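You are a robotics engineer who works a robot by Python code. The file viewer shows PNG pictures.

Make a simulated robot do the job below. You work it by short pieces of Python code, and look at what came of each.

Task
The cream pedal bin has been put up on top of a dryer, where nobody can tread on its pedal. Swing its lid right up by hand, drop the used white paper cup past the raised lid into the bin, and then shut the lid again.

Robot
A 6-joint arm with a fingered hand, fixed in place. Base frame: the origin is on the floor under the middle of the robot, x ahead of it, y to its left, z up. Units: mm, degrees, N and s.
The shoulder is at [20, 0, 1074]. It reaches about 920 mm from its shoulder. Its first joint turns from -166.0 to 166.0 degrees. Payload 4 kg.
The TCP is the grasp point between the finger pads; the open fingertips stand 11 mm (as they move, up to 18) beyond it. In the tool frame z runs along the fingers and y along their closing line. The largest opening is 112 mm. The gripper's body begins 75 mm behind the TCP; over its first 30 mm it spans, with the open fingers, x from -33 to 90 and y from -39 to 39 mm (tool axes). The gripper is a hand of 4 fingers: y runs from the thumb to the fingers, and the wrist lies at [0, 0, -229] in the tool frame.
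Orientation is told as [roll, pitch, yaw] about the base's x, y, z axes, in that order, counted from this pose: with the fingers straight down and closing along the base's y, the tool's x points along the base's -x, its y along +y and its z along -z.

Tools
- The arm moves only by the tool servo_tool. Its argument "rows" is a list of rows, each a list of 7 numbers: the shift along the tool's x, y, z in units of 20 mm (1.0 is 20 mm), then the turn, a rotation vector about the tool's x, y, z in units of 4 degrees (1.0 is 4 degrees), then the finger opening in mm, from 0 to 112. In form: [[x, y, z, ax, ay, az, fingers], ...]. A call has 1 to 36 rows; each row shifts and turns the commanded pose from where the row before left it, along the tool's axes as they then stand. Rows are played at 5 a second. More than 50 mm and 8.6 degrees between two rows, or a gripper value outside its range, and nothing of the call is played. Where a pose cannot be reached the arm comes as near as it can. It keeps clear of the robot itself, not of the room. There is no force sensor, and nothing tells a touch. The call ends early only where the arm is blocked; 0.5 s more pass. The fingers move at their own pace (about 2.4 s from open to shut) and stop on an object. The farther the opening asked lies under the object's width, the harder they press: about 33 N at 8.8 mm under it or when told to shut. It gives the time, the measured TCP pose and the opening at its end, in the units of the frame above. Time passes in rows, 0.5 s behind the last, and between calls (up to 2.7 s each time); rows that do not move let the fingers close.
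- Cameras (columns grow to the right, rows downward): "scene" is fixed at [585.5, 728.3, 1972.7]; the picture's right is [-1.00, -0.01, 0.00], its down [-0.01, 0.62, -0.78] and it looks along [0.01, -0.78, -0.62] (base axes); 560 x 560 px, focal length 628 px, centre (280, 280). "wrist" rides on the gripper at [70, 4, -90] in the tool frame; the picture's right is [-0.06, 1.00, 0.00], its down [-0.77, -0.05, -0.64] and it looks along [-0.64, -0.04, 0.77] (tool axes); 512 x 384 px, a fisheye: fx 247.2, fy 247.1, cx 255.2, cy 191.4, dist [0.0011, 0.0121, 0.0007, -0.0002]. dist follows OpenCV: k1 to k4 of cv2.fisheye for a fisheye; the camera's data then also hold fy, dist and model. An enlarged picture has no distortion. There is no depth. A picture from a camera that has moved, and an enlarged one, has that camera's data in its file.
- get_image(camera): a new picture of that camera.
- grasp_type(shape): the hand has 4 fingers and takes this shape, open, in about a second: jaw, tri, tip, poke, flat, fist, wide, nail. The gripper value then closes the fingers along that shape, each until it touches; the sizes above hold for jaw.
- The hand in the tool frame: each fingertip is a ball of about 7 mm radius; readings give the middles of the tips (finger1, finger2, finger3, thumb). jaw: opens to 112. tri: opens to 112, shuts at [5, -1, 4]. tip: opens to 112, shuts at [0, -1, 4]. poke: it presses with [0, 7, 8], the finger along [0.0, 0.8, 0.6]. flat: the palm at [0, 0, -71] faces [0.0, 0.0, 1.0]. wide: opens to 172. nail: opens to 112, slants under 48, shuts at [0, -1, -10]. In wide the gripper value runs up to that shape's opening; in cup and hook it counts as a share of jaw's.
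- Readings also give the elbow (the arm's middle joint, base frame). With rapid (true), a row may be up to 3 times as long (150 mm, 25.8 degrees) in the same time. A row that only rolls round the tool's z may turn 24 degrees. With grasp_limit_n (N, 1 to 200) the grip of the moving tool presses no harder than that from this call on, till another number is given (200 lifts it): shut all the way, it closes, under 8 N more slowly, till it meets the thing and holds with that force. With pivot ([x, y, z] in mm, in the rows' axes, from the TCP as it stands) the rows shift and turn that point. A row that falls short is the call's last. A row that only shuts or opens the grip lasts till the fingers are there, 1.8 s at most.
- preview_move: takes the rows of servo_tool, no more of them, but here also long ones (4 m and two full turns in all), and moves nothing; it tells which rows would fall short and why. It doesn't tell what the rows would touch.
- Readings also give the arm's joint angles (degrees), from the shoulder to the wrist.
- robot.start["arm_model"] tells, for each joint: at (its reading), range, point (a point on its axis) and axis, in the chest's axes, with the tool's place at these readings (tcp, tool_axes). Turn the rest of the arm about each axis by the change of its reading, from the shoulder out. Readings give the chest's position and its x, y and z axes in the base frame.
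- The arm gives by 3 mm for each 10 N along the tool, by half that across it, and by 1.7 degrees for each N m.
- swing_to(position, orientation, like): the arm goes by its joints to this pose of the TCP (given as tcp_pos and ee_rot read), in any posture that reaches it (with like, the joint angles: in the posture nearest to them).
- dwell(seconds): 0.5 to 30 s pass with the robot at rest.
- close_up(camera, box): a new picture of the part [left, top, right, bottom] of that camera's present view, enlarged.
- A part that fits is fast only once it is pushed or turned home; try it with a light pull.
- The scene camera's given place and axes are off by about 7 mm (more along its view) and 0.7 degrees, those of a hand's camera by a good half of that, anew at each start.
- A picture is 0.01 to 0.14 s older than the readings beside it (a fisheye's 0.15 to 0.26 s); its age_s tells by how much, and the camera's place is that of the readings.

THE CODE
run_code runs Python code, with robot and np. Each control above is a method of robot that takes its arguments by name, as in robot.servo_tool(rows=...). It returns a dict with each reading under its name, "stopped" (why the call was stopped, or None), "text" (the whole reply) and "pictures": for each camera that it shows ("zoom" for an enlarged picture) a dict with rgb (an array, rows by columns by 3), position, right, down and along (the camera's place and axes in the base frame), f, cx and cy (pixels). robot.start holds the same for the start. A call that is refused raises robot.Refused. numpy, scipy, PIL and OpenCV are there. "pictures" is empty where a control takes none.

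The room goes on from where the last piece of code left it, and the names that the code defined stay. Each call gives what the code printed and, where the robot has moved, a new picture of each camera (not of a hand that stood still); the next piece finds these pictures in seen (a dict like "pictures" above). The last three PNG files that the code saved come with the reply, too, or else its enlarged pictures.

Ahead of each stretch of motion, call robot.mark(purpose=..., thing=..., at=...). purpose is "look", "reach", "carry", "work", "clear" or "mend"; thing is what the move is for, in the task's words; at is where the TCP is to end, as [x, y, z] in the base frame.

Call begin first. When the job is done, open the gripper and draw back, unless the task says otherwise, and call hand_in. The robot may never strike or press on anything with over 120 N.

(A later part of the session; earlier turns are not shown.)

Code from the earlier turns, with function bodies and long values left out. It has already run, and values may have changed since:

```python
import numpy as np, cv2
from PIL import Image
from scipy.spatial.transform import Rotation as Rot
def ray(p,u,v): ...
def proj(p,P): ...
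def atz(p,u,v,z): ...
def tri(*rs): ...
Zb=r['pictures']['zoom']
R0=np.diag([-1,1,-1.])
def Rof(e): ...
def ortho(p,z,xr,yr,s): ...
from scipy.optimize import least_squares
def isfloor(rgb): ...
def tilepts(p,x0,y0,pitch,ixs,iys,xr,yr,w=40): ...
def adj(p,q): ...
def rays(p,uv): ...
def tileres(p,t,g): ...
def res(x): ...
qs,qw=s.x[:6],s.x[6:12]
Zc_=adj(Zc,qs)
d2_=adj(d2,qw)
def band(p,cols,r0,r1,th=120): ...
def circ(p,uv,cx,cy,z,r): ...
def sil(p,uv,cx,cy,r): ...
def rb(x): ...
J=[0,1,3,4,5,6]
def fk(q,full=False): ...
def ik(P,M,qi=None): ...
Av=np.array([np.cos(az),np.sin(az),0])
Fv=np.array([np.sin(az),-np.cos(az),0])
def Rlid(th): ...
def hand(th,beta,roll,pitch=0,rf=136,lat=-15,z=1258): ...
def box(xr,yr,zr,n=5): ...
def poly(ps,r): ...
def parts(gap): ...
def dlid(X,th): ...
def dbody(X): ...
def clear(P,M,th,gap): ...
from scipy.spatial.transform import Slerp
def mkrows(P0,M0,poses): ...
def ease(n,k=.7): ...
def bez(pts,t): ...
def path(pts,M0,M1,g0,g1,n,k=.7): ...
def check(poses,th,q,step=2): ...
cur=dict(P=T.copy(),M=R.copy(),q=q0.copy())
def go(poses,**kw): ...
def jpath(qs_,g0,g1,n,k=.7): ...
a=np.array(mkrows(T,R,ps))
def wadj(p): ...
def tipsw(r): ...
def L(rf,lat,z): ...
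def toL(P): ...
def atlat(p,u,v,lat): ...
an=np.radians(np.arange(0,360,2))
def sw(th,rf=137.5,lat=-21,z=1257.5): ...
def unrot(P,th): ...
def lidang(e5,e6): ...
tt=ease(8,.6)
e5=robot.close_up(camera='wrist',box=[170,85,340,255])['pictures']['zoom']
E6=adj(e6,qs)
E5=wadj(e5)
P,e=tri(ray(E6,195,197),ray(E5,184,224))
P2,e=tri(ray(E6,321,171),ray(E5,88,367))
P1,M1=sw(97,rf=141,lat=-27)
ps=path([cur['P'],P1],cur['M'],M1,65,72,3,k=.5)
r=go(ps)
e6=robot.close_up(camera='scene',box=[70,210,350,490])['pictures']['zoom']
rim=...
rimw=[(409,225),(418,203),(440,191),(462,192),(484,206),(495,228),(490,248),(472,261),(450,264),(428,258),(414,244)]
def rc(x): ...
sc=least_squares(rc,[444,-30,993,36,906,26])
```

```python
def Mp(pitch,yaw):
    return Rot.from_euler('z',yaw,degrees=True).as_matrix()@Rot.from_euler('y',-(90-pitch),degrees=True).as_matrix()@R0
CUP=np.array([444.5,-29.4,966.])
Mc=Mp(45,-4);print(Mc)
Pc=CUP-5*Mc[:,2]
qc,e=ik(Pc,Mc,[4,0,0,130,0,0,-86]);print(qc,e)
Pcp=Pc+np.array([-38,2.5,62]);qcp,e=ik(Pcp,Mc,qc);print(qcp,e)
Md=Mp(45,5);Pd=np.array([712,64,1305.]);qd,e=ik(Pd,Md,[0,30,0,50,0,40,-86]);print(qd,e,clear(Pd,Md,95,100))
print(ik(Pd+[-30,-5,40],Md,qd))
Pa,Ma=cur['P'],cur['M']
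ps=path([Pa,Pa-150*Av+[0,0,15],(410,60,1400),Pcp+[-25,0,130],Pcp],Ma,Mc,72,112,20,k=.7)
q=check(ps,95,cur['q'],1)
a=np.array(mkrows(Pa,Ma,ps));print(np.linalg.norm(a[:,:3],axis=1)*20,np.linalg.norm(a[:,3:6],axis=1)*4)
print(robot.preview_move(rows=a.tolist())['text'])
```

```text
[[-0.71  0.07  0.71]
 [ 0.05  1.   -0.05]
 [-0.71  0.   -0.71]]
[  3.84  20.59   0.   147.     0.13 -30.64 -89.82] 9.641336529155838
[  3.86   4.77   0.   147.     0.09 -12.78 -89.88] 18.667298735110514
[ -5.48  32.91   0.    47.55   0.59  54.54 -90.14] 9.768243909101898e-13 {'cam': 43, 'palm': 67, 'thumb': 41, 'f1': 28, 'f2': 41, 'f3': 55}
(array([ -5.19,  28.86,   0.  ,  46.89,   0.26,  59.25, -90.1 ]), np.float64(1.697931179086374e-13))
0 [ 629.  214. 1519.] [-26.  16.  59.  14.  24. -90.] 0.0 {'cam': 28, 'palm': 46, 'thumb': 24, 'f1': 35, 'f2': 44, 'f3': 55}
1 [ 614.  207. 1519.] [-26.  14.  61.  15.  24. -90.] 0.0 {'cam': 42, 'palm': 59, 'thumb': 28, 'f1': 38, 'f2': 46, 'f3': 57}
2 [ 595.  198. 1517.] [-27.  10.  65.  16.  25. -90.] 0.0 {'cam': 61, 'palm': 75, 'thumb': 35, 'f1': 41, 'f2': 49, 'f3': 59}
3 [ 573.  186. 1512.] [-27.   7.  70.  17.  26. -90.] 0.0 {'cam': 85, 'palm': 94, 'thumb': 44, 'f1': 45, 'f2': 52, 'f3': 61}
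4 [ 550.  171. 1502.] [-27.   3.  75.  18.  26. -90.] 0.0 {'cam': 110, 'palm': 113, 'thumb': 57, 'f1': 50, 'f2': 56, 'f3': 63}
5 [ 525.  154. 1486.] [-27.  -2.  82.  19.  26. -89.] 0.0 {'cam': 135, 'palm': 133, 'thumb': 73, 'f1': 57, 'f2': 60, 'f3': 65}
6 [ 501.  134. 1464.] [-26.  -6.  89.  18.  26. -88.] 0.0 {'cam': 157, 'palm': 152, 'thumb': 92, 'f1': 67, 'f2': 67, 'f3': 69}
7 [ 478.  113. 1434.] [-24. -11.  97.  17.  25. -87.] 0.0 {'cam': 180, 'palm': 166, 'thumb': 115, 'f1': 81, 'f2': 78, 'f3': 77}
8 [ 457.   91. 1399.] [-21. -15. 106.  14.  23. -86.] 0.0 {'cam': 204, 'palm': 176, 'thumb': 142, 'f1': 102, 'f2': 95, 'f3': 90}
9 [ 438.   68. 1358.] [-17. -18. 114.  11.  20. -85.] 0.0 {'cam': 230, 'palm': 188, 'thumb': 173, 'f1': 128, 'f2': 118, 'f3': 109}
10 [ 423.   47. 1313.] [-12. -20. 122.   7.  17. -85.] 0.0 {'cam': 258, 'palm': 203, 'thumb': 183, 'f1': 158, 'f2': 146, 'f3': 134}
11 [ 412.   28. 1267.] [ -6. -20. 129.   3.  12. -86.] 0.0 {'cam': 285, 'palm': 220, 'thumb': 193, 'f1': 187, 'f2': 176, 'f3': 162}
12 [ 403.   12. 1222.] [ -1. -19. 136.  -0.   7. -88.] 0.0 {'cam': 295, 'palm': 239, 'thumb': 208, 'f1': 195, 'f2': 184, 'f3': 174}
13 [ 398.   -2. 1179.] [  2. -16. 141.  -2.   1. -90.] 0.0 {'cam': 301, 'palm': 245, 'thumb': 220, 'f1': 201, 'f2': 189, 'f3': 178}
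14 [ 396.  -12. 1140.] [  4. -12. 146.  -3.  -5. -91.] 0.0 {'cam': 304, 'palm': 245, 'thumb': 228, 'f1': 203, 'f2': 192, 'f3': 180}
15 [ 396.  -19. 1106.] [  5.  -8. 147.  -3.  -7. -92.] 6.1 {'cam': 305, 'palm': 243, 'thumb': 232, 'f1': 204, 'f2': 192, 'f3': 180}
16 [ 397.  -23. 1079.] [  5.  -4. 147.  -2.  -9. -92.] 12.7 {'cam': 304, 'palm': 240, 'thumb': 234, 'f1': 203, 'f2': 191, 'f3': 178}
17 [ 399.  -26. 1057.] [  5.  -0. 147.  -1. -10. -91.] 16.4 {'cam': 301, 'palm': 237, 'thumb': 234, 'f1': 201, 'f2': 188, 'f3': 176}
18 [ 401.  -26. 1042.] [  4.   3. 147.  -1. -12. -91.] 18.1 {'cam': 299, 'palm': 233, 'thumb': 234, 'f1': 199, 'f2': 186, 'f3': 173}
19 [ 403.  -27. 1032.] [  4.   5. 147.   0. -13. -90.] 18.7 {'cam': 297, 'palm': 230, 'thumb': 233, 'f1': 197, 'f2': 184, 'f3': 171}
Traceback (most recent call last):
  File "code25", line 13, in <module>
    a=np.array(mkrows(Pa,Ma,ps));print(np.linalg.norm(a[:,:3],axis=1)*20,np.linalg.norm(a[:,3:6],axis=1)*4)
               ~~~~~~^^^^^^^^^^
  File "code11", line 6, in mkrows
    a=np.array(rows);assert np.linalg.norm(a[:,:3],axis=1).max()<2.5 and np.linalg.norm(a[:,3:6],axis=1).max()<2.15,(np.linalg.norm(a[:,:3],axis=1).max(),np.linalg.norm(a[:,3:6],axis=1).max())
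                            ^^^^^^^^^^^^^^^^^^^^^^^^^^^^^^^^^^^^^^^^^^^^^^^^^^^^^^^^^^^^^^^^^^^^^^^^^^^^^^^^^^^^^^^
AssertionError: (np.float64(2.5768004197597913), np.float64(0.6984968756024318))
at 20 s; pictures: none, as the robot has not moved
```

```python
Mc=Mp(55,-4);Pc=CUP-5*Mc[:,2]
qc,e=ik(Pc,Mc,[4,0,0,130,0,0,-86]);print(qc,e)
Pcp=Pc-70*Mc[:,2]+[5,0,5];qcp,e=ik(Pcp,Mc,qc);print(Pcp,qcp,e)
Md=Mp(48,5);Pd=np.array([708,62,1303.]);qd,e=ik(Pd,Md,[0,30,0,50,0,40,-86]);print(qd,e,clear(Pd,Md,95,100))
ps=path([Pa,Pa-150*Av+[0,0,15],(410,60,1400),Pcp+[-25,0,130],Pcp],Ma,Mc,72,112,22,k=.65)
q=check(ps,95,cur['q'],3)
a=np.array(mkrows(Pa,Ma,ps));print(np.linalg.norm(a[:,:3],axis=1)*20)
pv=robot.preview_move(rows=a.tolist())['text'];print(pv)
assert 'every row' in pv
robot.mark(purpose='reach',thing='used white paper cup',at=Pcp.round().tolist())
r=go(ps)
```

```text
[  3.87  18.53   0.   142.58   0.08 -16.1  -89.88] 3.706753320822965e-13
[ 406.59  -26.4  1032.44] [  3.75   4.62   0.   144.17   0.14  -3.79 -89.79] 3.4705373679698433e-13
[ -5.27  34.6    0.    43.19   0.36  60.21 -90.12] 4.639389462128012e-13 {'cam': 49, 'palm': 69, 'thumb': 39, 'f1': 26, 'f2': 39, 'f3': 52}
0 [ 629.  214. 1519.] [-26.  16.  58.  14.  24. -90.] 0.0 {'cam': 28, 'palm': 46, 'thumb': 24, 'f1': 35, 'f2': 44, 'f3': 55}
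3 [ 579.  189. 1513.] [-27.   8.  67.  17.  28. -90.] 0.0 {'cam': 80, 'palm': 90, 'thumb': 42, 'f1': 44, 'f2': 51, 'f3': 60}
6 [ 515.  146. 1477.] [-26.  -3.  82.  18.  30. -89.] 0.0 {'cam': 147, 'palm': 143, 'thumb': 81, 'f1': 62, 'f2': 63, 'f3': 66}
9 [ 455.   88. 1395.] [-19. -13. 102.  13.  30. -86.] 0.0 {'cam': 208, 'palm': 173, 'thumb': 145, 'f1': 105, 'f2': 97, 'f3': 90}
12 [ 416.   32. 1278.] [ -6. -18. 122.   2.  23. -86.] 0.0 {'cam': 275, 'palm': 207, 'thumb': 189, 'f1': 183, 'f2': 168, 'f3': 153}
15 [ 400.   -7. 1161.] [  3. -13. 137.  -3.  11. -90.] 0.0 {'cam': 298, 'palm': 232, 'thumb': 222, 'f1': 202, 'f2': 188, 'f3': 175}
18 [ 401.  -23. 1076.] [  5.  -3. 143.  -2.   1. -91.] 0.0 {'cam': 297, 'palm': 224, 'thumb': 232, 'f1': 202, 'f2': 188, 'f3': 173}
21 [ 407.  -26. 1032.] [  4.   5. 144.   0.  -4. -90.] 0.0 {'cam': 289, 'palm': 213, 'thumb': 230, 'f1': 196, 'f2': 181, 'f3': 166}
[11.5  15.18 18.66 21.99 25.29 28.67 32.17 35.74 39.17 42.19 44.45 45.69
 45.68 44.37 41.81 38.2  33.8  28.96 23.98 19.12 14.56 10.38]
every row is in reach
fingertips at the last pose, as now bent (base frame): [[397.0, 16.0, 1017.0], [412.0, 15.0, 1028.0], [428.0, 13.0, 1039.0], [405.0, -72.0, 1030.0]]
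time_s: 24.4
tcp_pos: [407.1, -27.2, 1031.9]
ee_rot: [0.1, -35.1, -4.2]
finger_gap: 109.9
shape: jaw
fingertips: [[19.0, 63.1, 4.0], [0.1, 62.7, 4.3], [-19.3, 63.3, 3.3], [0.1, -63.8, 2.4]]
joint angles: [3.9, 4.9, 0.0, 144.4, 0.1, -4.4, -89.8]
elbow: [91.6, -5.1, 1458.4]
joints allow a turn about the tool's z of: [260.0, -80.0]
chest position: [-0.3, -0.3, 1074.2]
chest axes: [[1.0, 0.0, 0.0], [0.0, 1.0, 0.0], [0.0, 0.0, 1.0]]
stopped None err [ 0.51 -0.8  -0.54] [ 0.07 -0.11 -0.14]
at 24 s; pictures: scene, wrist
```

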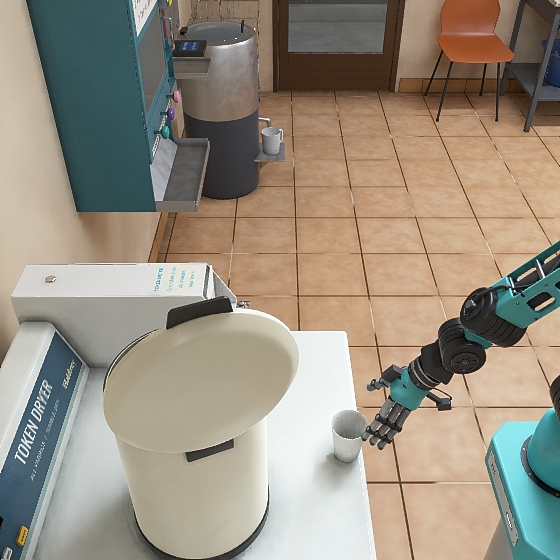

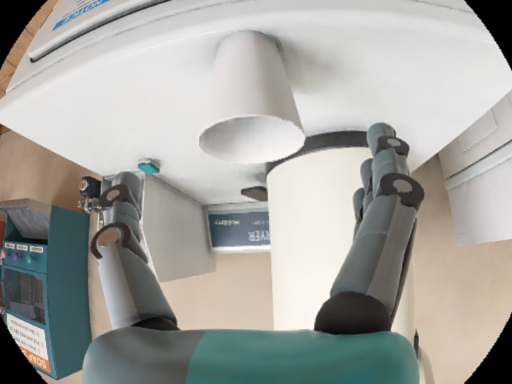

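```python
W2=wadj(seen['wrist'])
rimw2=[(199,142),(210,124),(230,117),(255,115),(280,118),(298,126),(305,139),(295,152),(275,160),(250,163),(225,160),(207,152)]
def rc2(x):return np.r_[circ(Zc_,rim,x[0],x[1],x[2],x[3]),circ(d2_,rimw,x[0],x[1],x[2],x[3])*.5,circ(W2,rimw2,x[0],x[1],x[2],x[3])]
s2=least_squares(rc2,[444,-30,993,36]);print(s2.x,np.abs(rc2(s2.x)).max())
im=cv2.resize(seen['wrist']['rgb'],None,fx=2,fy=2,interpolation=cv2.INTER_CUBIC).copy()
for rr,z in ((35.1,995.3),(24.2,906.5)):
    for u,v in proj(W2,np.stack([CUP[0]+rr*np.cos(an),CUP[1]+rr*np.sin(an),np.full(len(an),z)],1))[::3]:cv2.circle(im,(int(2*u+1),int(2*v+1)),1,(255,0,0),-1)
Image.fromarray(im).save('ov.png')
```

```text
[443.96 -30.41 992.92  35.2 ] 2.460213002326334
at 24 s; pictures: ov.png
```

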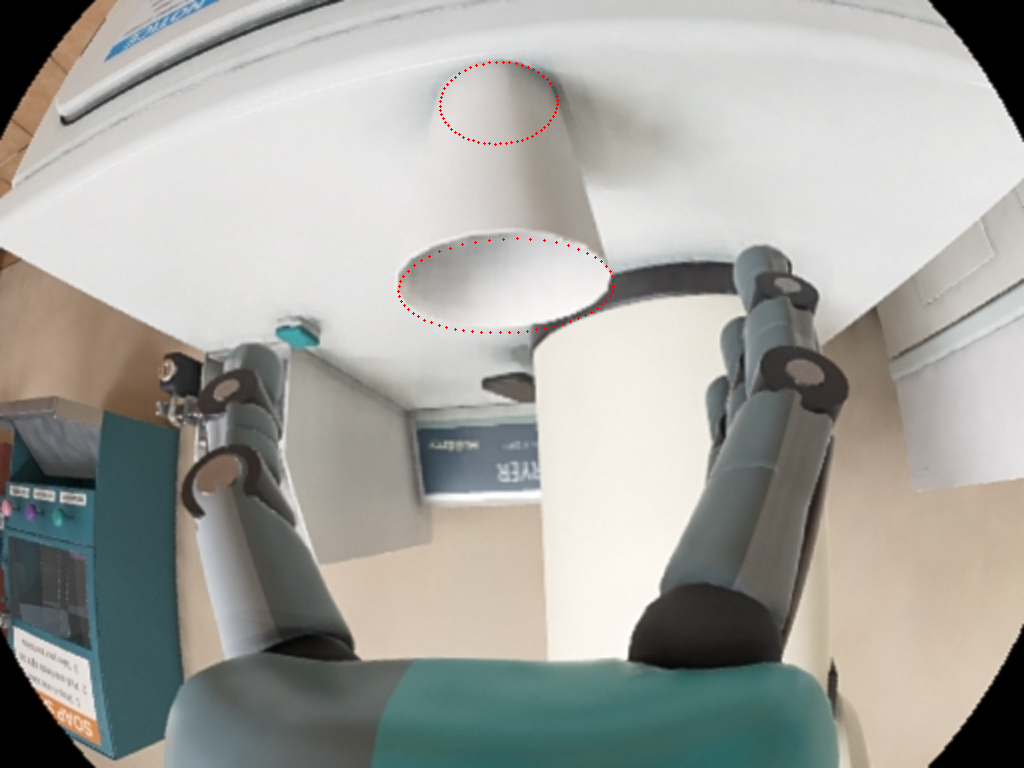

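```python
CUP=np.array([444,-30,967.]);Pc=CUP-6*Mc[:,2]
ps=path([cur['P'],Pc],Mc,Mc,112,86,7,k=.8)
ps+=[(Pc,Mc,0)]*2
robot.mark(purpose='reach',thing='used white paper cup',at=Pc.round().tolist())
r=go(ps,grasp_limit_n=6)
h1=robot.close_up(camera='scene',box=[300,350,440,490])['pictures']['zoom']
```

```text
time_s: 28.4
tcp_pos: [439.5, -31.5, 972.0]
ee_rot: [0.0, -35.1, -4.1]
finger_gap: 58.4
shape: jaw
fingertips: [[18.2, 27.4, 4.8], [-0.3, 35.7, 5.3], [-19.3, 35.2, 4.5], [0.2, -42.4, 2.9]]
joint angles: [4.4, 18.1, 0.0, 143.1, -0.2, -16.3, -90.3]
elbow: [173.3, -12.4, 1432.8]
joints allow a turn about the tool's z of: [260.0, -80.0]
chest position: [-0.3, -0.3, 1074.2]
chest axes: [[1.0, 0.0, 0.0], [0.0, 1.0, 0.0], [0.0, 0.0, 1.0]]
stopped None err [-1.07 -1.74  0.09] [-0.01 -0.1  -0.1 ]
at 28 s; pictures: scene, wrist, 050_zoom.png
```

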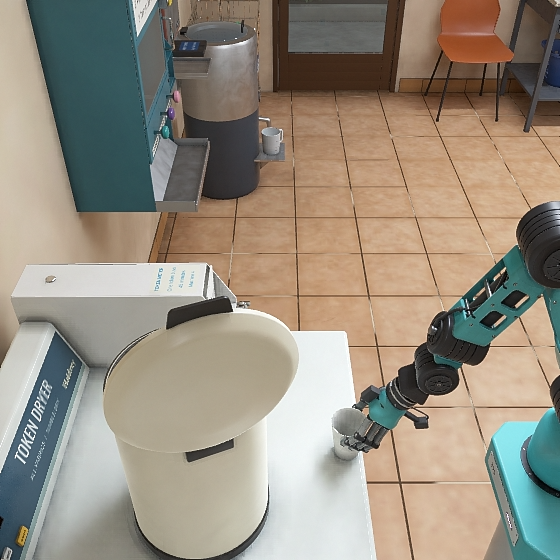

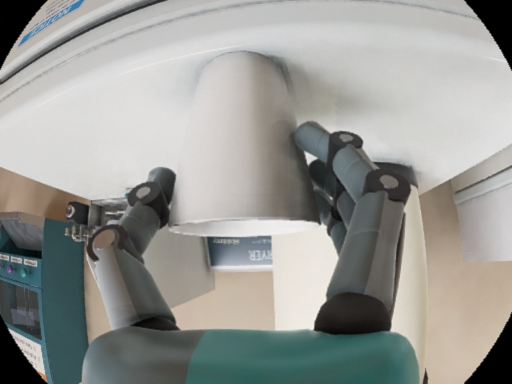

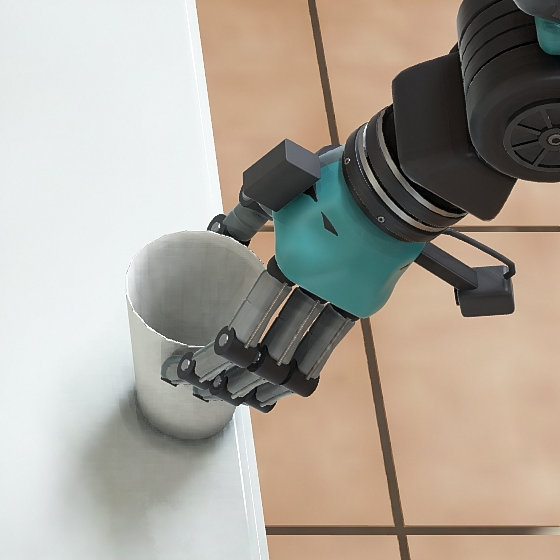

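```python
cupW=np.vstack([np.stack([444+rr*np.cos(an[::15]),-32+rr*np.sin(an[::15]),np.full(12,z)],1) for rr,z in ((35,993),(24,906))])
cupT=(cupW-Pc)@Mc
Pd1=np.array([704,60,1332.]);Md=Mp(48,5)
ps=path([Pc,Pc+[-5,0,230],(450,0,1400),(600,45,1400),Pd1],Mc,Md,0,0,22,k=.75)
q=cur['q']
for i,(P,M,g) in enumerate(ps):
    q,e=ik(P,M,q);X=cupT@M.T+P
    print(i,P.round(),q[J].round(),round(e,1),min(clear(P,M,95,60).values()),round(np.minimum(dlid(X,95),dbody(X)).min()))
a=np.array(mkrows(Pc,Mc,ps));print(np.linalg.norm(a[:,:3],axis=1)*20)
print(robot.preview_move(rows=a.tolist())['text'])
```

```text
0 [440. -30. 986.] [  4.  16. 142.  -0. -13. -90.] 0.0 141 144
1 [ 440.  -30. 1006.] [  4.  12. 141.  -0.  -8. -91.] 0.0 142 144
2 [ 440.  -29. 1033.] [  4.   8. 139.  -1.  -3. -91.] 0.0 142 144
3 [ 440.  -28. 1066.] [  4.   4. 136.  -1.   4. -91.] 0.0 141 143
4 [ 442.  -26. 1102.] [  4.   0. 132.  -1.  12. -91.] 0.0 140 142
5 [ 444.  -23. 1142.] [  4.  -3. 127.  -1.  20. -91.] 0.0 137 138
6 [ 449.  -19. 1182.] [  3.  -5. 121.  -1.  27. -91.] 0.0 131 133
7 [ 457.  -15. 1222.] [  3.  -5. 114.  -1.  34. -90.] 0.0 123 124
8 [ 467.   -9. 1259.] [  2.  -5. 106.  -1.  41. -90.] 0.0 113 116
9 [ 482.   -2. 1292.] [  0.  -3.  98.  -0.  46. -90.] 0.0 107 103
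10 [ 499.    6. 1319.] [ -1.  -0.  91.   0.  51. -90.] 0.0 106 84
11 [ 520.   14. 1341.] [ -2.   3.  83.   1.  55. -90.] 0.0 93 66
12 [ 543.   22. 1356.] [ -3.   7.  75.   1.  58. -90.] 0.0 80 54
13 [ 567.   29. 1364.] [ -4.  11.  68.   2.  61. -90.] 0.0 70 50
14 [ 592.   36. 1368.] [ -4.  16.  61.   2.  63. -91.] 0.0 62 50
15 [ 616.   42. 1366.] [ -5.  20.  55.   2.  64. -91.] 0.0 58 47
16 [ 638.   48. 1362.] [ -5.  24.  50.   2.  65. -91.] 0.0 60 42
17 [ 658.   52. 1355.] [ -5.  28.  45.   2.  66. -91.] 0.0 63 36
18 [ 675.   55. 1348.] [ -5.  31.  40.   1.  67. -91.] 0.0 66 29
19 [ 688.   57. 1342.] [ -5.  34.  37.   1.  68. -90.] 0.0 65 22
20 [ 698.   59. 1336.] [ -5.  36.  34.   0.  68. -90.] 0.0 59 16
21 [ 704.   60. 1332.] [ -5.  37.  32.   0.  69. -90.] 0.0 55 12
[13.92 20.66 26.89 32.31 36.62 39.55 40.92 40.72 39.14 36.56 33.56 30.74
 28.55 27.05 25.97 24.84 23.28 21.1  18.3  15.01 11.39  7.6 ]
every row is in reach
fingertips at the last pose, as now bent (base frame): [[691.0, 85.0, 1315.0], [705.0, 95.0, 1328.0], [719.0, 96.0, 1340.0], [710.0, 16.0, 1329.0]]
at 28 s; pictures: scene, wrist
```

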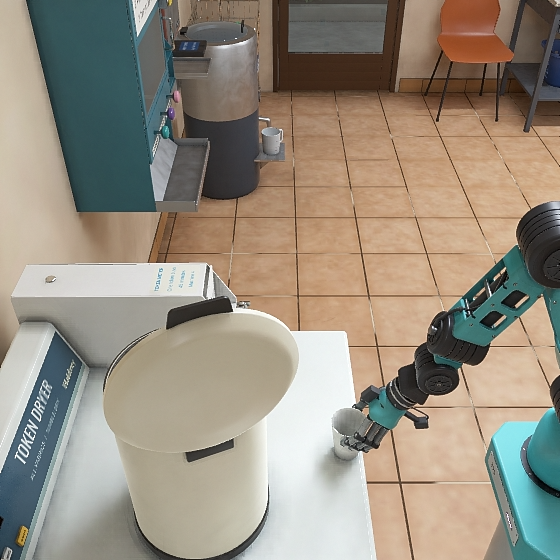

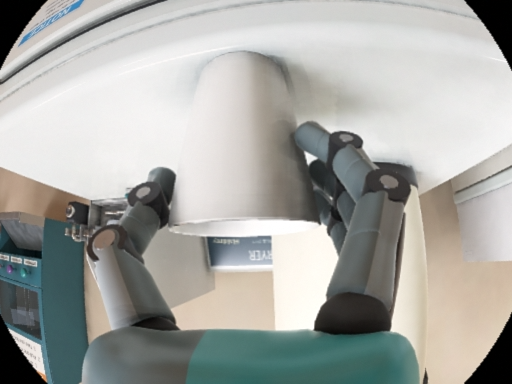

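```python
robot.mark(purpose='carry',thing='used white paper cup',at=Pd1.round().tolist())
r=go(ps)
```

```text
time_s: 33.3
tcp_pos: [703.9, 57.0, 1332.0]
ee_rot: [-0.4, -41.9, 5.1]
finger_gap: 49.2
shape: jaw
fingertips: [[19.3, 21.8, 4.9], [0.4, 31.2, 3.6], [-18.8, 30.4, 3.6], [-0.3, -36.0, 2.9]]
joint angles: [-4.9, 36.9, 0.0, 33.0, 0.6, 68.1, -90.7]
elbow: [282.5, 23.0, 1362.6]
joints allow a turn about the tool's z of: [260.0, -80.0]
chest position: [-0.3, -0.3, 1074.2]
chest axes: [[1.0, 0.0, 0.0], [0.0, 1.0, 0.0], [0.0, 0.0, 1.0]]
stopped None err [-0.1 -3.   0. ] [-0.31  0.07 -0.17]
at 33 s; pictures: scene, wrist
```

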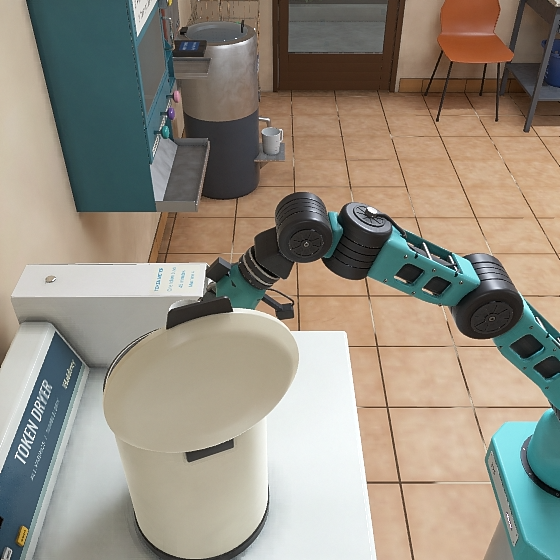

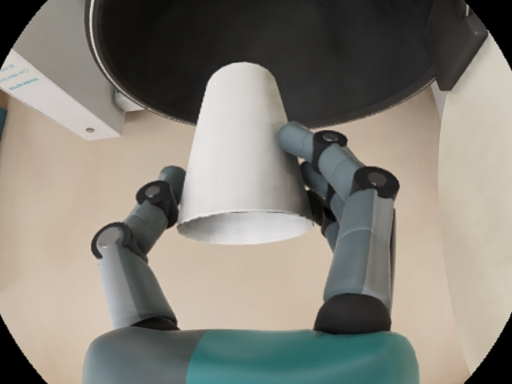

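```python
Pd=np.array([706,62,1304.])
print(clear(Pd,Md,95,100))
ps=path([Pd1,Pd],Md,Md,0,0,4,k=.8)
robot.mark(purpose='carry',thing='used white paper cup: drop it into the bin',at=Pd.round().tolist())
ps+=[(Pd,Md,92)]*2
r=go(ps)
```

```text
{'cam': 50, 'palm': 69, 'thumb': 40, 'f1': 27, 'f2': 40, 'f3': 53}
time_s: 36.0
tcp_pos: [706.6, 60.5, 1303.5]
ee_rot: [-0.4, -41.9, 5.1]
finger_gap: 92.5
shape: jaw
fingertips: [[19.7, 52.6, 4.4], [-0.2, 52.1, 4.9], [-19.2, 53.3, 5.3], [0.2, -54.3, 2.7]]
joint angles: [-5.2, 33.9, 0.0, 44.4, 0.8, 59.7, -90.6]
elbow: [265.1, 22.1, 1374.0]
joints allow a turn about the tool's z of: [260.0, -80.0]
chest position: [-0.3, -0.3, 1074.2]
chest axes: [[1.0, 0.0, 0.0], [0.0, 1.0, 0.0], [0.0, 0.0, 1.0]]
stopped None err [ 0.6 -1.5 -0.5] [-0.31  0.07 -0.17]
at 36 s; pictures: scene, wrist
```

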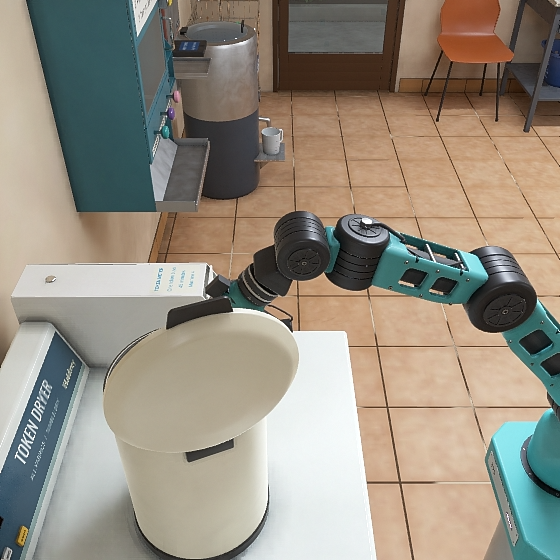

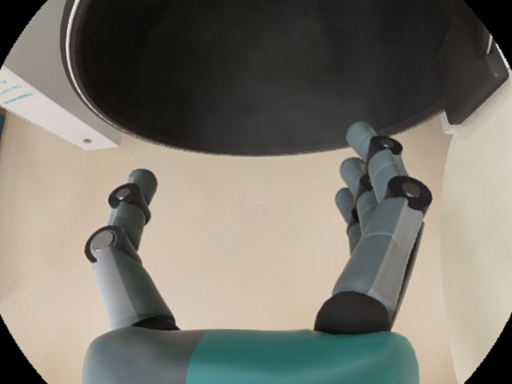

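```python
e7=robot.close_up(camera='scene',box=[70,210,350,490])['pictures']['zoom']
Pg,Mg=sw(95.3,rf=138.5,lat=-21)
Pq=Pg-75*Mg[:,2]+[0,0,8]
ctrl=[Pd,Pd+[-45,-5,110],(560,110,1530),Pg-130*Mg[:,2]+[0,0,12],Pg-55*Mg[:,2]+[0,0,2],Pg]
sl=Slerp([0,1],Rot.from_matrix([Md,Mg]))
def ss(x):x=np.clip(x,0,1);return x*x*(3-2*x)
ps=[(bez(ctrl,t),sl(ss(t/.75)).as_matrix(),92-52*ss(t/.6)-14*ss((t-.9)/.1)) for t in ease(20,.75)]
q=check(ps,95,cur['q'],1)
a=np.array(mkrows(Pd,Md,ps));print(np.linalg.norm(a[:,:3],axis=1)*20)
print(unrot(np.array([p[0] for p in ps[-8:]]),95))
```

```text
0 [ 702.   62. 1313.] [ -5.  34.  42.   0.  62. -90.] 0.0 {'cam': 60, 'palm': 70, 'thumb': 49, 'f1': 37, 'f2': 49, 'f3': 62}
1 [ 695.   62. 1328.] [ -5.  33.  41.   0.  64. -90.] 0.0 {'cam': 76, 'palm': 69, 'thumb': 64, 'f1': 51, 'f2': 64, 'f3': 73}
2 [ 685.   63. 1347.] [ -6.  32.  40.   0.  65. -90.] 0.0 {'cam': 80, 'palm': 68, 'thumb': 83, 'f1': 59, 'f2': 65, 'f3': 70}
3 [ 672.   67. 1370.] [ -6.  30.  40.  -0.  66. -89.] 0.0 {'cam': 77, 'palm': 65, 'thumb': 106, 'f1': 54, 'f2': 59, 'f3': 64}
4 [ 656.   73. 1396.] [ -6.  26.  42.  -0.  64. -89.] 0.0 {'cam': 73, 'palm': 59, 'thumb': 123, 'f1': 45, 'f2': 50, 'f3': 55}
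5 [ 638.   82. 1423.] [ -8.  22.  46.   0.  61. -88.] 0.0 {'cam': 73, 'palm': 57, 'thumb': 116, 'f1': 33, 'f2': 37, 'f3': 42}
6 [ 619.   94. 1449.] [ -9.  17.  51.   1.  56. -88.] 0.0 {'cam': 78, 'palm': 65, 'thumb': 113, 'f1': 21, 'f2': 25, 'f3': 31}
7 [ 602.  108. 1473.] [-12.  13.  56.   3.  50. -87.] 0.0 {'cam': 87, 'palm': 79, 'thumb': 96, 'f1': 15, 'f2': 21, 'f3': 28}
8 [ 587.  124. 1493.] [-14.   9.  61.   5.  43. -87.] 0.0 {'cam': 96, 'palm': 94, 'thumb': 78, 'f1': 16, 'f2': 25, 'f3': 35}
9 [ 577.  141. 1509.] [-17.   7.  66.   7.  36. -87.] 0.0 {'cam': 99, 'palm': 104, 'thumb': 66, 'f1': 26, 'f2': 35, 'f3': 47}
10 [ 572.  157. 1519.] [-20.   5.  69.   9.  29. -87.] 0.0 {'cam': 96, 'palm': 106, 'thumb': 59, 'f1': 33, 'f2': 44, 'f3': 57}
11 [ 573.  171. 1525.] [-22.   5.  71.  10.  24. -87.] 0.0 {'cam': 87, 'palm': 102, 'thumb': 53, 'f1': 37, 'f2': 49, 'f3': 62}
12 [ 580.  183. 1528.] [-24.   6.  70.  12.  22. -87.] 0.0 {'cam': 76, 'palm': 94, 'thumb': 46, 'f1': 37, 'f2': 49, 'f3': 62}
13 [ 590.  192. 1527.] [-25.   8.  68.  12.  21. -88.] 0.0 {'cam': 64, 'palm': 83, 'thumb': 38, 'f1': 35, 'f2': 46, 'f3': 59}
14 [ 602.  199. 1525.] [-25.  11.  65.  13.  22. -88.] 0.0 {'cam': 52, 'palm': 71, 'thumb': 30, 'f1': 30, 'f2': 41, 'f3': 53}
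15 [ 615.  204. 1523.] [-25.  13.  63.  13.  22. -88.] 0.0 {'cam': 39, 'palm': 59, 'thumb': 23, 'f1': 25, 'f2': 35, 'f3': 48}
16 [ 626.  208. 1521.] [-24.  15.  60.  12.  23. -88.] 0.0 {'cam': 28, 'palm': 49, 'thumb': 18, 'f1': 19, 'f2': 30, 'f3': 43}
17 [ 636.  210. 1519.] [-24.  17.  58.  12.  23. -88.] 0.0 {'cam': 20, 'palm': 40, 'thumb': 13, 'f1': 13, 'f2': 24, 'f3': 37}
18 [ 643.  212. 1517.] [-24.  18.  56.  12.  24. -88.] 0.0 {'cam': 14, 'palm': 34, 'thumb': 10, 'f1': 9, 'f2': 20, 'f3': 33}
19 [ 648.  213. 1516.] [-24.  19.  55.  12.  24. -88.] 0.0 {'cam': 10, 'palm': 30, 'thumb': 9, 'f1': 7, 'f2': 18, 'f3': 32}
[10.25 15.93 21.54 26.73 31.   33.78 34.58 33.16 29.68 24.76 19.49 15.38
 13.64 13.81 14.23 13.83 12.38 10.14  7.51  4.79]
[[ 149.6   -95.38 1254.9 ]
 [ 149.65  -82.49 1259.86]
 [ 147.95  -68.53 1262.02]
 [ 145.48  -54.92 1262.29]
 [ 143.    -42.82 1261.53]
 [ 140.92  -32.95 1260.47]
 [ 139.41  -25.66 1259.51]
 [ 138.49  -21.   1258.87]]
at 38 s; pictures: 058_zoom.png
```

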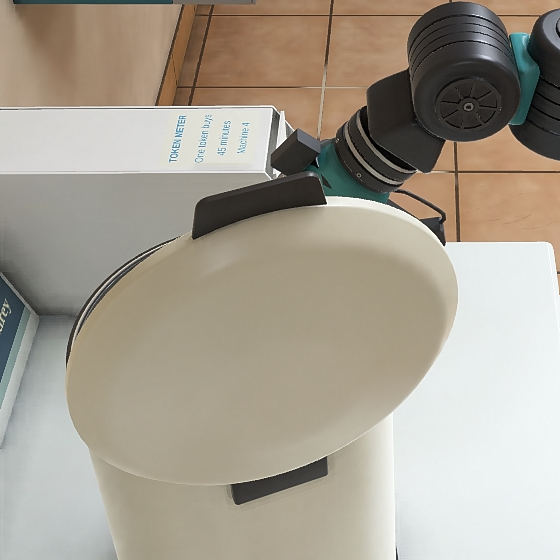

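```python
ctrl=[Pd,Pd+[-45,-12,120],(540,80,1550),Pg-135*Mg[:,2]+[0,0,12],Pg-55*Mg[:,2]+[0,0,2],Pg]
ps=[(bez(ctrl,t),sl(ss(t/.75)).as_matrix(),92-52*ss(t/.6)-14*ss((t-.9)/.1)) for t in ease(20,.75)]
print([min(clear(P,M,95,g).values()) for P,M,g in ps])
pv=robot.preview_move(rows=mkrows(Pd,Md,ps))['text'];print(pv)
assert 'every row' in pv
robot.mark(purpose='reach',thing='lid of the cream pedal bin (its tab)',at=Pg.round().tolist())
r=go(ps)
e5=robot.close_up(camera='wrist',box=[190,95,320,225])['pictures']['zoom']
e6=robot.close_up(camera='scene',box=[70,210,350,490])['pictures']['zoom']
print(unrot(tipsw(r),95))
```

```text
[38, 53, 63, 59, 51, 41, 33, 31, 34, 39, 43, 43, 41, 36, 31, 24, 18, 13, 9, 7]
every row is in reach
fingertips at the last pose, as now bent (base frame): [[638.0, 265.0, 1501.0], [643.0, 264.0, 1520.0], [645.0, 263.0, 1539.0], [663.0, 160.0, 1510.0]]
time_s: 42.4
tcp_pos: [649.5, 211.1, 1515.4]
ee_rot: [33.0, -80.3, -20.5]
finger_gap: 28.8
shape: jaw
fingertips: [[18.9, 21.0, 3.6], [-0.5, 20.8, 3.6], [-18.9, 20.8, 3.8], [0.1, -21.8, 3.3]]
joint angles: [-23.4, 18.9, 0.0, 55.2, 11.4, 23.7, -87.8]
elbow: [167.2, 64.9, 1430.8]
joints allow a turn about the tool's z of: [260.0, -80.0]
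chest position: [-0.3, -0.3, 1074.2]
chest axes: [[1.0, 0.0, 0.0], [0.0, 1.0, 0.0], [0.0, 0.0, 1.0]]
stopped None err [ 1.71 -1.87 -0.84] [-0.11 -0.03 -0.02]
[[ 122.23  -15.43 1280.2 ]
 [ 141.05  -13.04 1276.15]
 [ 158.91  -10.55 1272.46]
 [ 132.98  -20.54 1235.  ]]
at 42 s; pictures: scene, wrist, 061_zoom.png, 062_zoom.png
```

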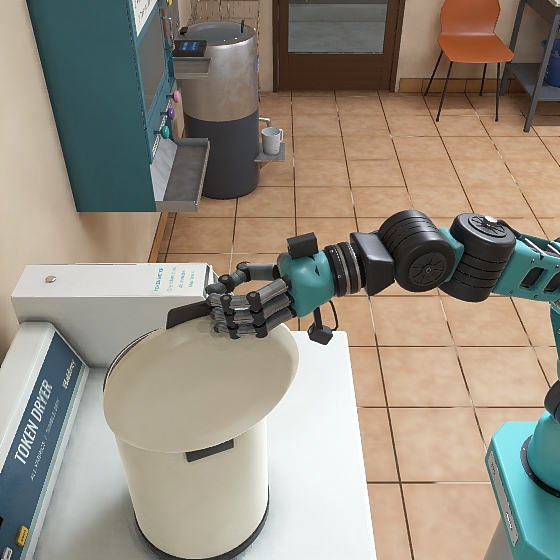

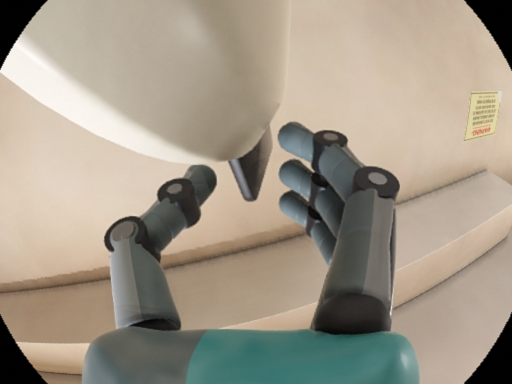

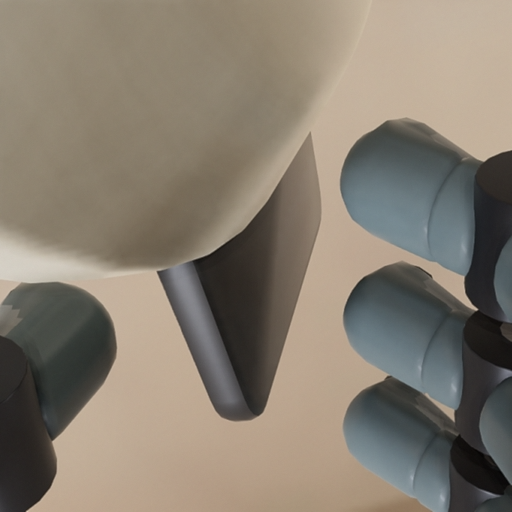

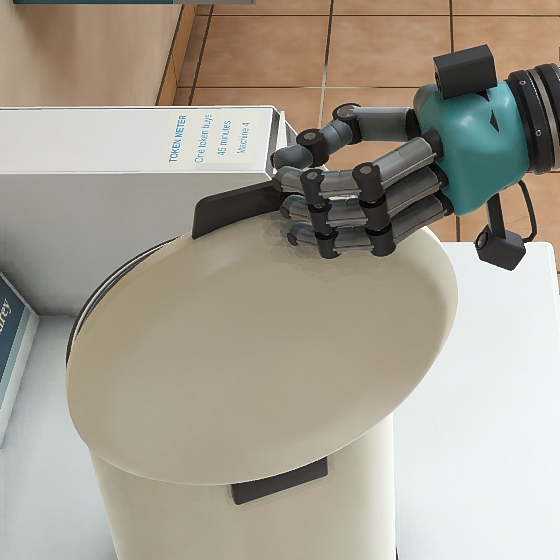

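```python
tt=ease(17,.8);ths=95.3-(95.3-42)*tt
ps=[(*sw(95.3,rf=138.5),15)]+[(*sw(th,rf=138.5-t),15) for th,t in zip(ths,tt)]
robot.mark(purpose='work',thing='lid of the cream pedal bin: shut it',at=ps[-1][0].round().tolist())
r=go(ps)
e5=robot.close_up(camera='wrist',box=[190,95,320,225])['pictures']['zoom']
e6=robot.close_up(camera='scene',box=[70,210,350,490])['pictures']['zoom']
```

```text
time_s: 47.1
tcp_pos: [728.2, 8.9, 1431.7]
ee_rot: [75.9, -29.8, -59.6]
finger_gap: 16.8
shape: jaw
fingertips: [[18.4, 14.0, 4.4], [-0.3, 14.7, 3.8], [-19.5, 13.8, 3.4], [0.6, -15.8, 2.8]]
joint angles: [14.4, 31.9, 0.0, 46.3, -39.8, 21.6, -22.9]
elbow: [248.8, -57.0, 1382.9]
joints allow a turn about the tool's z of: [190.0, -150.0]
chest position: [-0.3, -0.3, 1074.2]
chest axes: [[1.0, 0.0, 0.0], [0.0, 1.0, 0.0], [0.0, 0.0, 1.0]]
stopped None err [-0.64 -1.44  0.28] [-0.1   0.2   0.13]
at 47 s; pictures: scene, wrist, 065_zoom.png, 066_zoom.png
```

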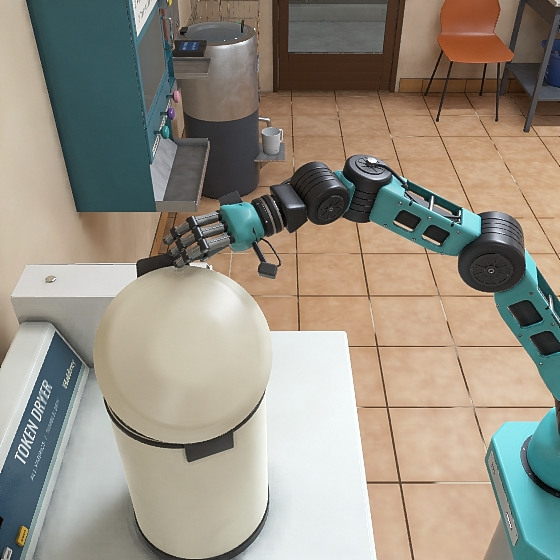

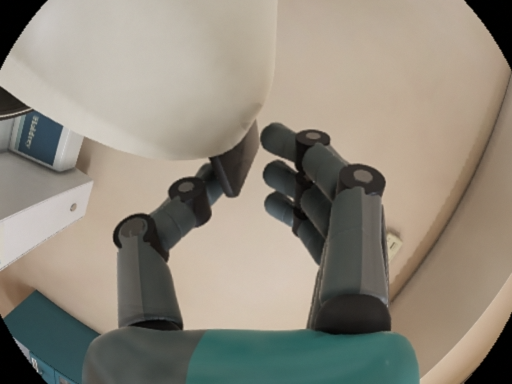

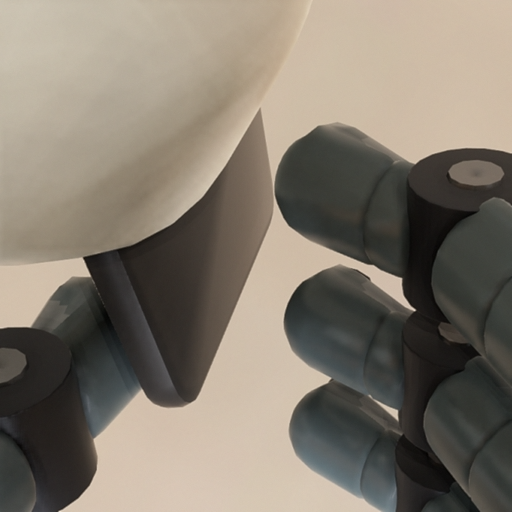

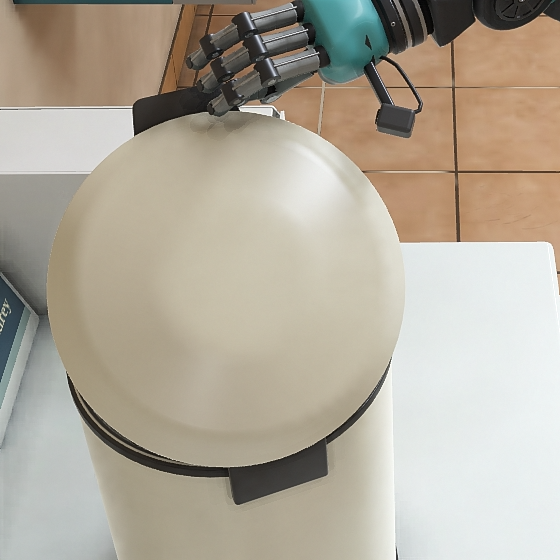

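```python
tt=ease(17,.92);ths=42-41.7*tt
ps=[(*sw(th,rf=137.5+.5*t),15) for th,t in zip(ths,tt)]
ps+=[(ps[-1][0],ps[-1][1],32)]
robot.mark(purpose='work',thing='lid of the cream pedal bin: shut it',at=ps[-1][0].round().tolist())
r=go(ps)
e5=robot.close_up(camera='wrist',box=[190,95,320,225])['pictures']['zoom']
e6=robot.close_up(camera='scene',box=[80,290,300,560])['pictures']['zoom']
```

```text
time_s: 51.3
tcp_pos: [754.6, -55.5, 1258.8]
ee_rot: [83.9, 7.7, -54.1]
finger_gap: 31.1
shape: jaw
fingertips: [[18.6, 22.8, 4.4], [0.4, 21.7, 4.1], [-19.0, 22.8, 3.8], [0.8, -24.1, 2.9]]
joint angles: [25.8, 48.9, 0.0, 53.3, -61.8, 0.4, -3.1]
elbow: [304.9, -136.3, 1305.4]
joints allow a turn about the tool's z of: [170.0, -170.0]
chest position: [-0.3, -0.3, 1074.2]
chest axes: [[1.0, 0.0, 0.0], [0.0, 1.0, 0.0], [0.0, 0.0, 1.0]]
stopped None err [ 0.36 -2.33 -0.07] [ 0.05 -0.01 -0.05]
at 51 s; pictures: scene, wrist, 069_zoom.png, 070_zoom.png
```

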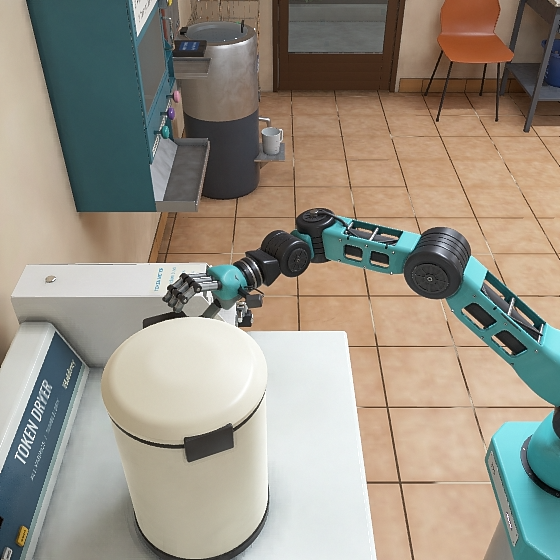

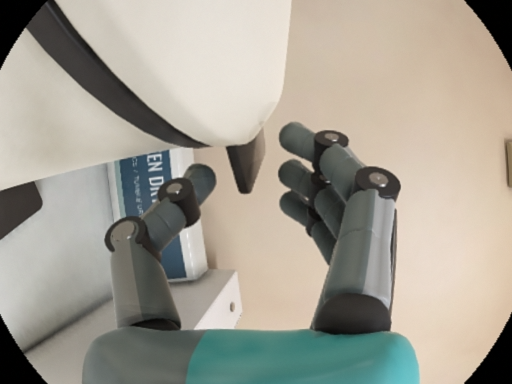

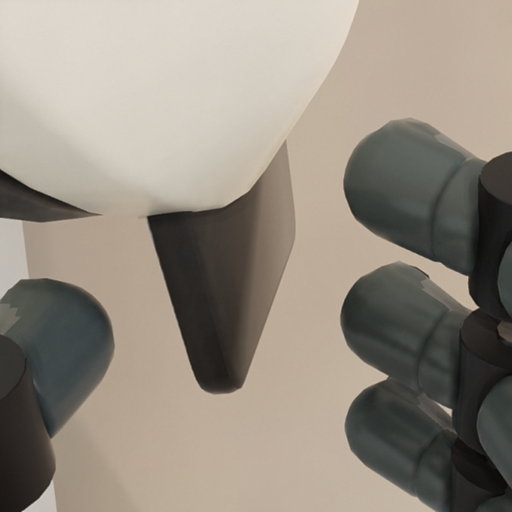

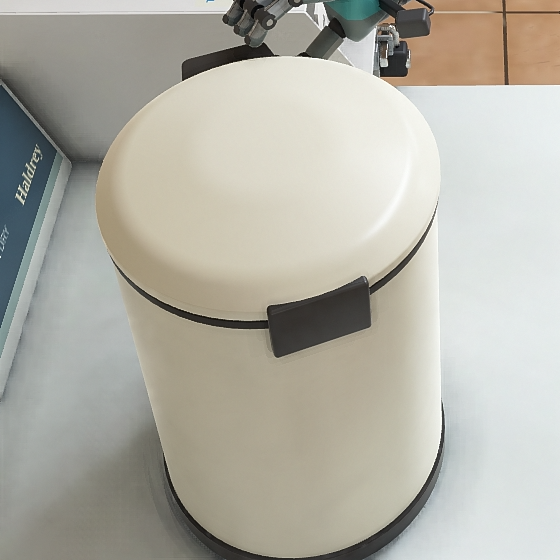

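```python
Pa,Ma=cur['P'],cur['M']
Pe=np.array([610,-130,1285.]);Me=Rot.from_euler('z',-18,degrees=True).as_matrix()@Ma
ps=path([Pa,Pa-70*Ma[:,2]+6*Fv,Pe],Ma,Me,32,112,10,k=.8)
check(ps,0,cur['q'],2)
pv=robot.preview_move(rows=mkrows(Pa,Ma,ps))['text'];print(pv)
assert 'every row' in pv
robot.mark(purpose='clear',thing='lid of the cream pedal bin',at=Pe.tolist())
r=go(ps)
f1=robot.close_up(camera='scene',box=[80,290,300,560])['pictures']['zoom']
f2=robot.close_up(camera='scene',box=[220,280,500,560])['pictures']['zoom']
print(np.abs(f1['rgb'].astype(float)-Zb['rgb'].astype(float))[60:].mean())
```

```text
0 [ 750.  -57. 1259.] [ 26.  48.  56. -61.  -0.  -4.] 0.0 {'cam': 19, 'palm': 42, 'thumb': 7, 'f1': 11, 'f2': 22, 'f3': 35}
2 [ 728.  -74. 1263.] [ 28.  42.  67. -60.  -3.  -9.] 0.0 {'cam': 40, 'palm': 62, 'thumb': 21, 'f1': 28, 'f2': 39, 'f3': 51}
4 [ 691.  -96. 1269.] [ 31.  35.  80. -59.  -7. -14.] 0.0 {'cam': 73, 'palm': 93, 'thumb': 45, 'f1': 58, 'f2': 69, 'f3': 80}
6 [ 649. -116. 1277.] [ 34.  28.  92. -58. -10. -17.] 0.0 {'cam': 110, 'palm': 128, 'thumb': 76, 'f1': 94, 'f2': 104, 'f3': 114}
8 [ 617. -128. 1284.] [ 37.  23. 100. -58. -12. -19.] 0.0 {'cam': 137, 'palm': 155, 'thumb': 100, 'f1': 121, 'f2': 130, 'f3': 140}
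9 [ 610. -130. 1285.] [ 37.  22. 101. -58. -12. -20.] 0.0 {'cam': 143, 'palm': 160, 'thumb': 105, 'f1': 127, 'f2': 136, 'f3': 146}
every row is in reach
fingertips at the last pose, as now bent (base frame): [[612.0, -115.0, 1310.0], [617.0, -132.0, 1306.0], [623.0, -150.0, 1304.0], [610.0, -128.0, 1261.0]]
time_s: 53.7
tcp_pos: [610.6, -132.2, 1285.0]
ee_rot: [83.9, 7.7, -72.0]
finger_gap: 74.3
shape: jaw
fingertips: [[19.1, 45.7, 4.6], [-0.1, 45.2, 4.4], [-19.5, 46.5, 6.1], [0.2, -46.3, 2.8]]
joint angles: [37.5, 21.9, 0.0, 100.7, -57.7, -12.1, -19.5]
elbow: [161.7, -107.9, 1420.5]
joints allow a turn about the tool's z of: [190.0, -150.0]
chest position: [-0.3, -0.2, 1074.2]
chest axes: [[1.0, 0.0, 0.0], [0.0, 1.0, -0.0001], [0.0, 0.0001, 1.0]]
stopped None err [ 0.6 -2.2  0. ] [ 0.04 -0.02  0.05]
4.702352380952381
at 54 s; pictures: scene, wrist, 074_zoom.png, 075_zoom.png
```

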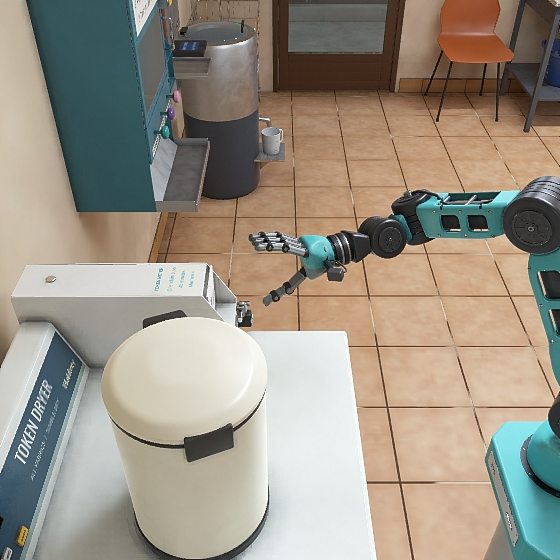

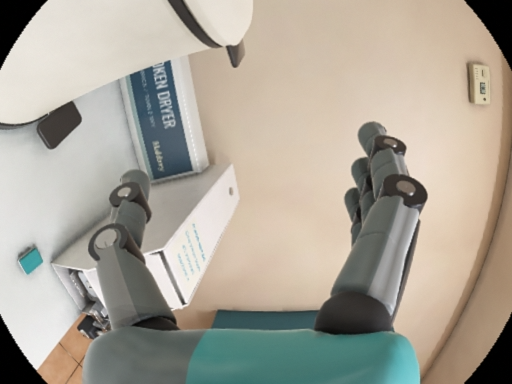

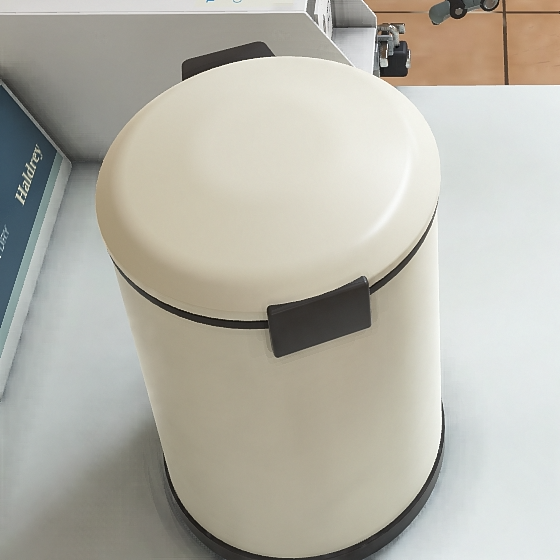

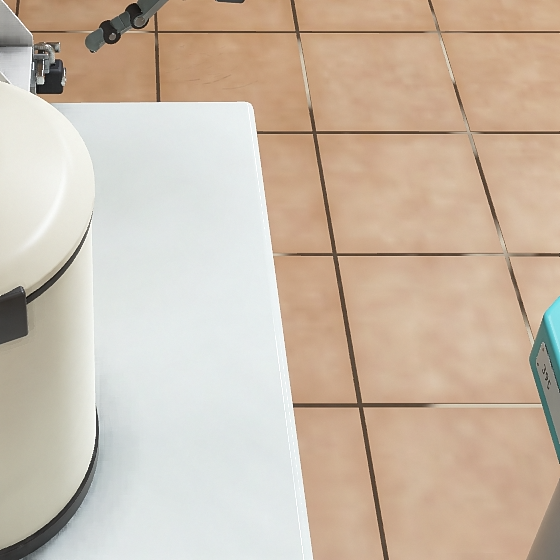

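Request:
hand_in()

```text
Handed in.
```

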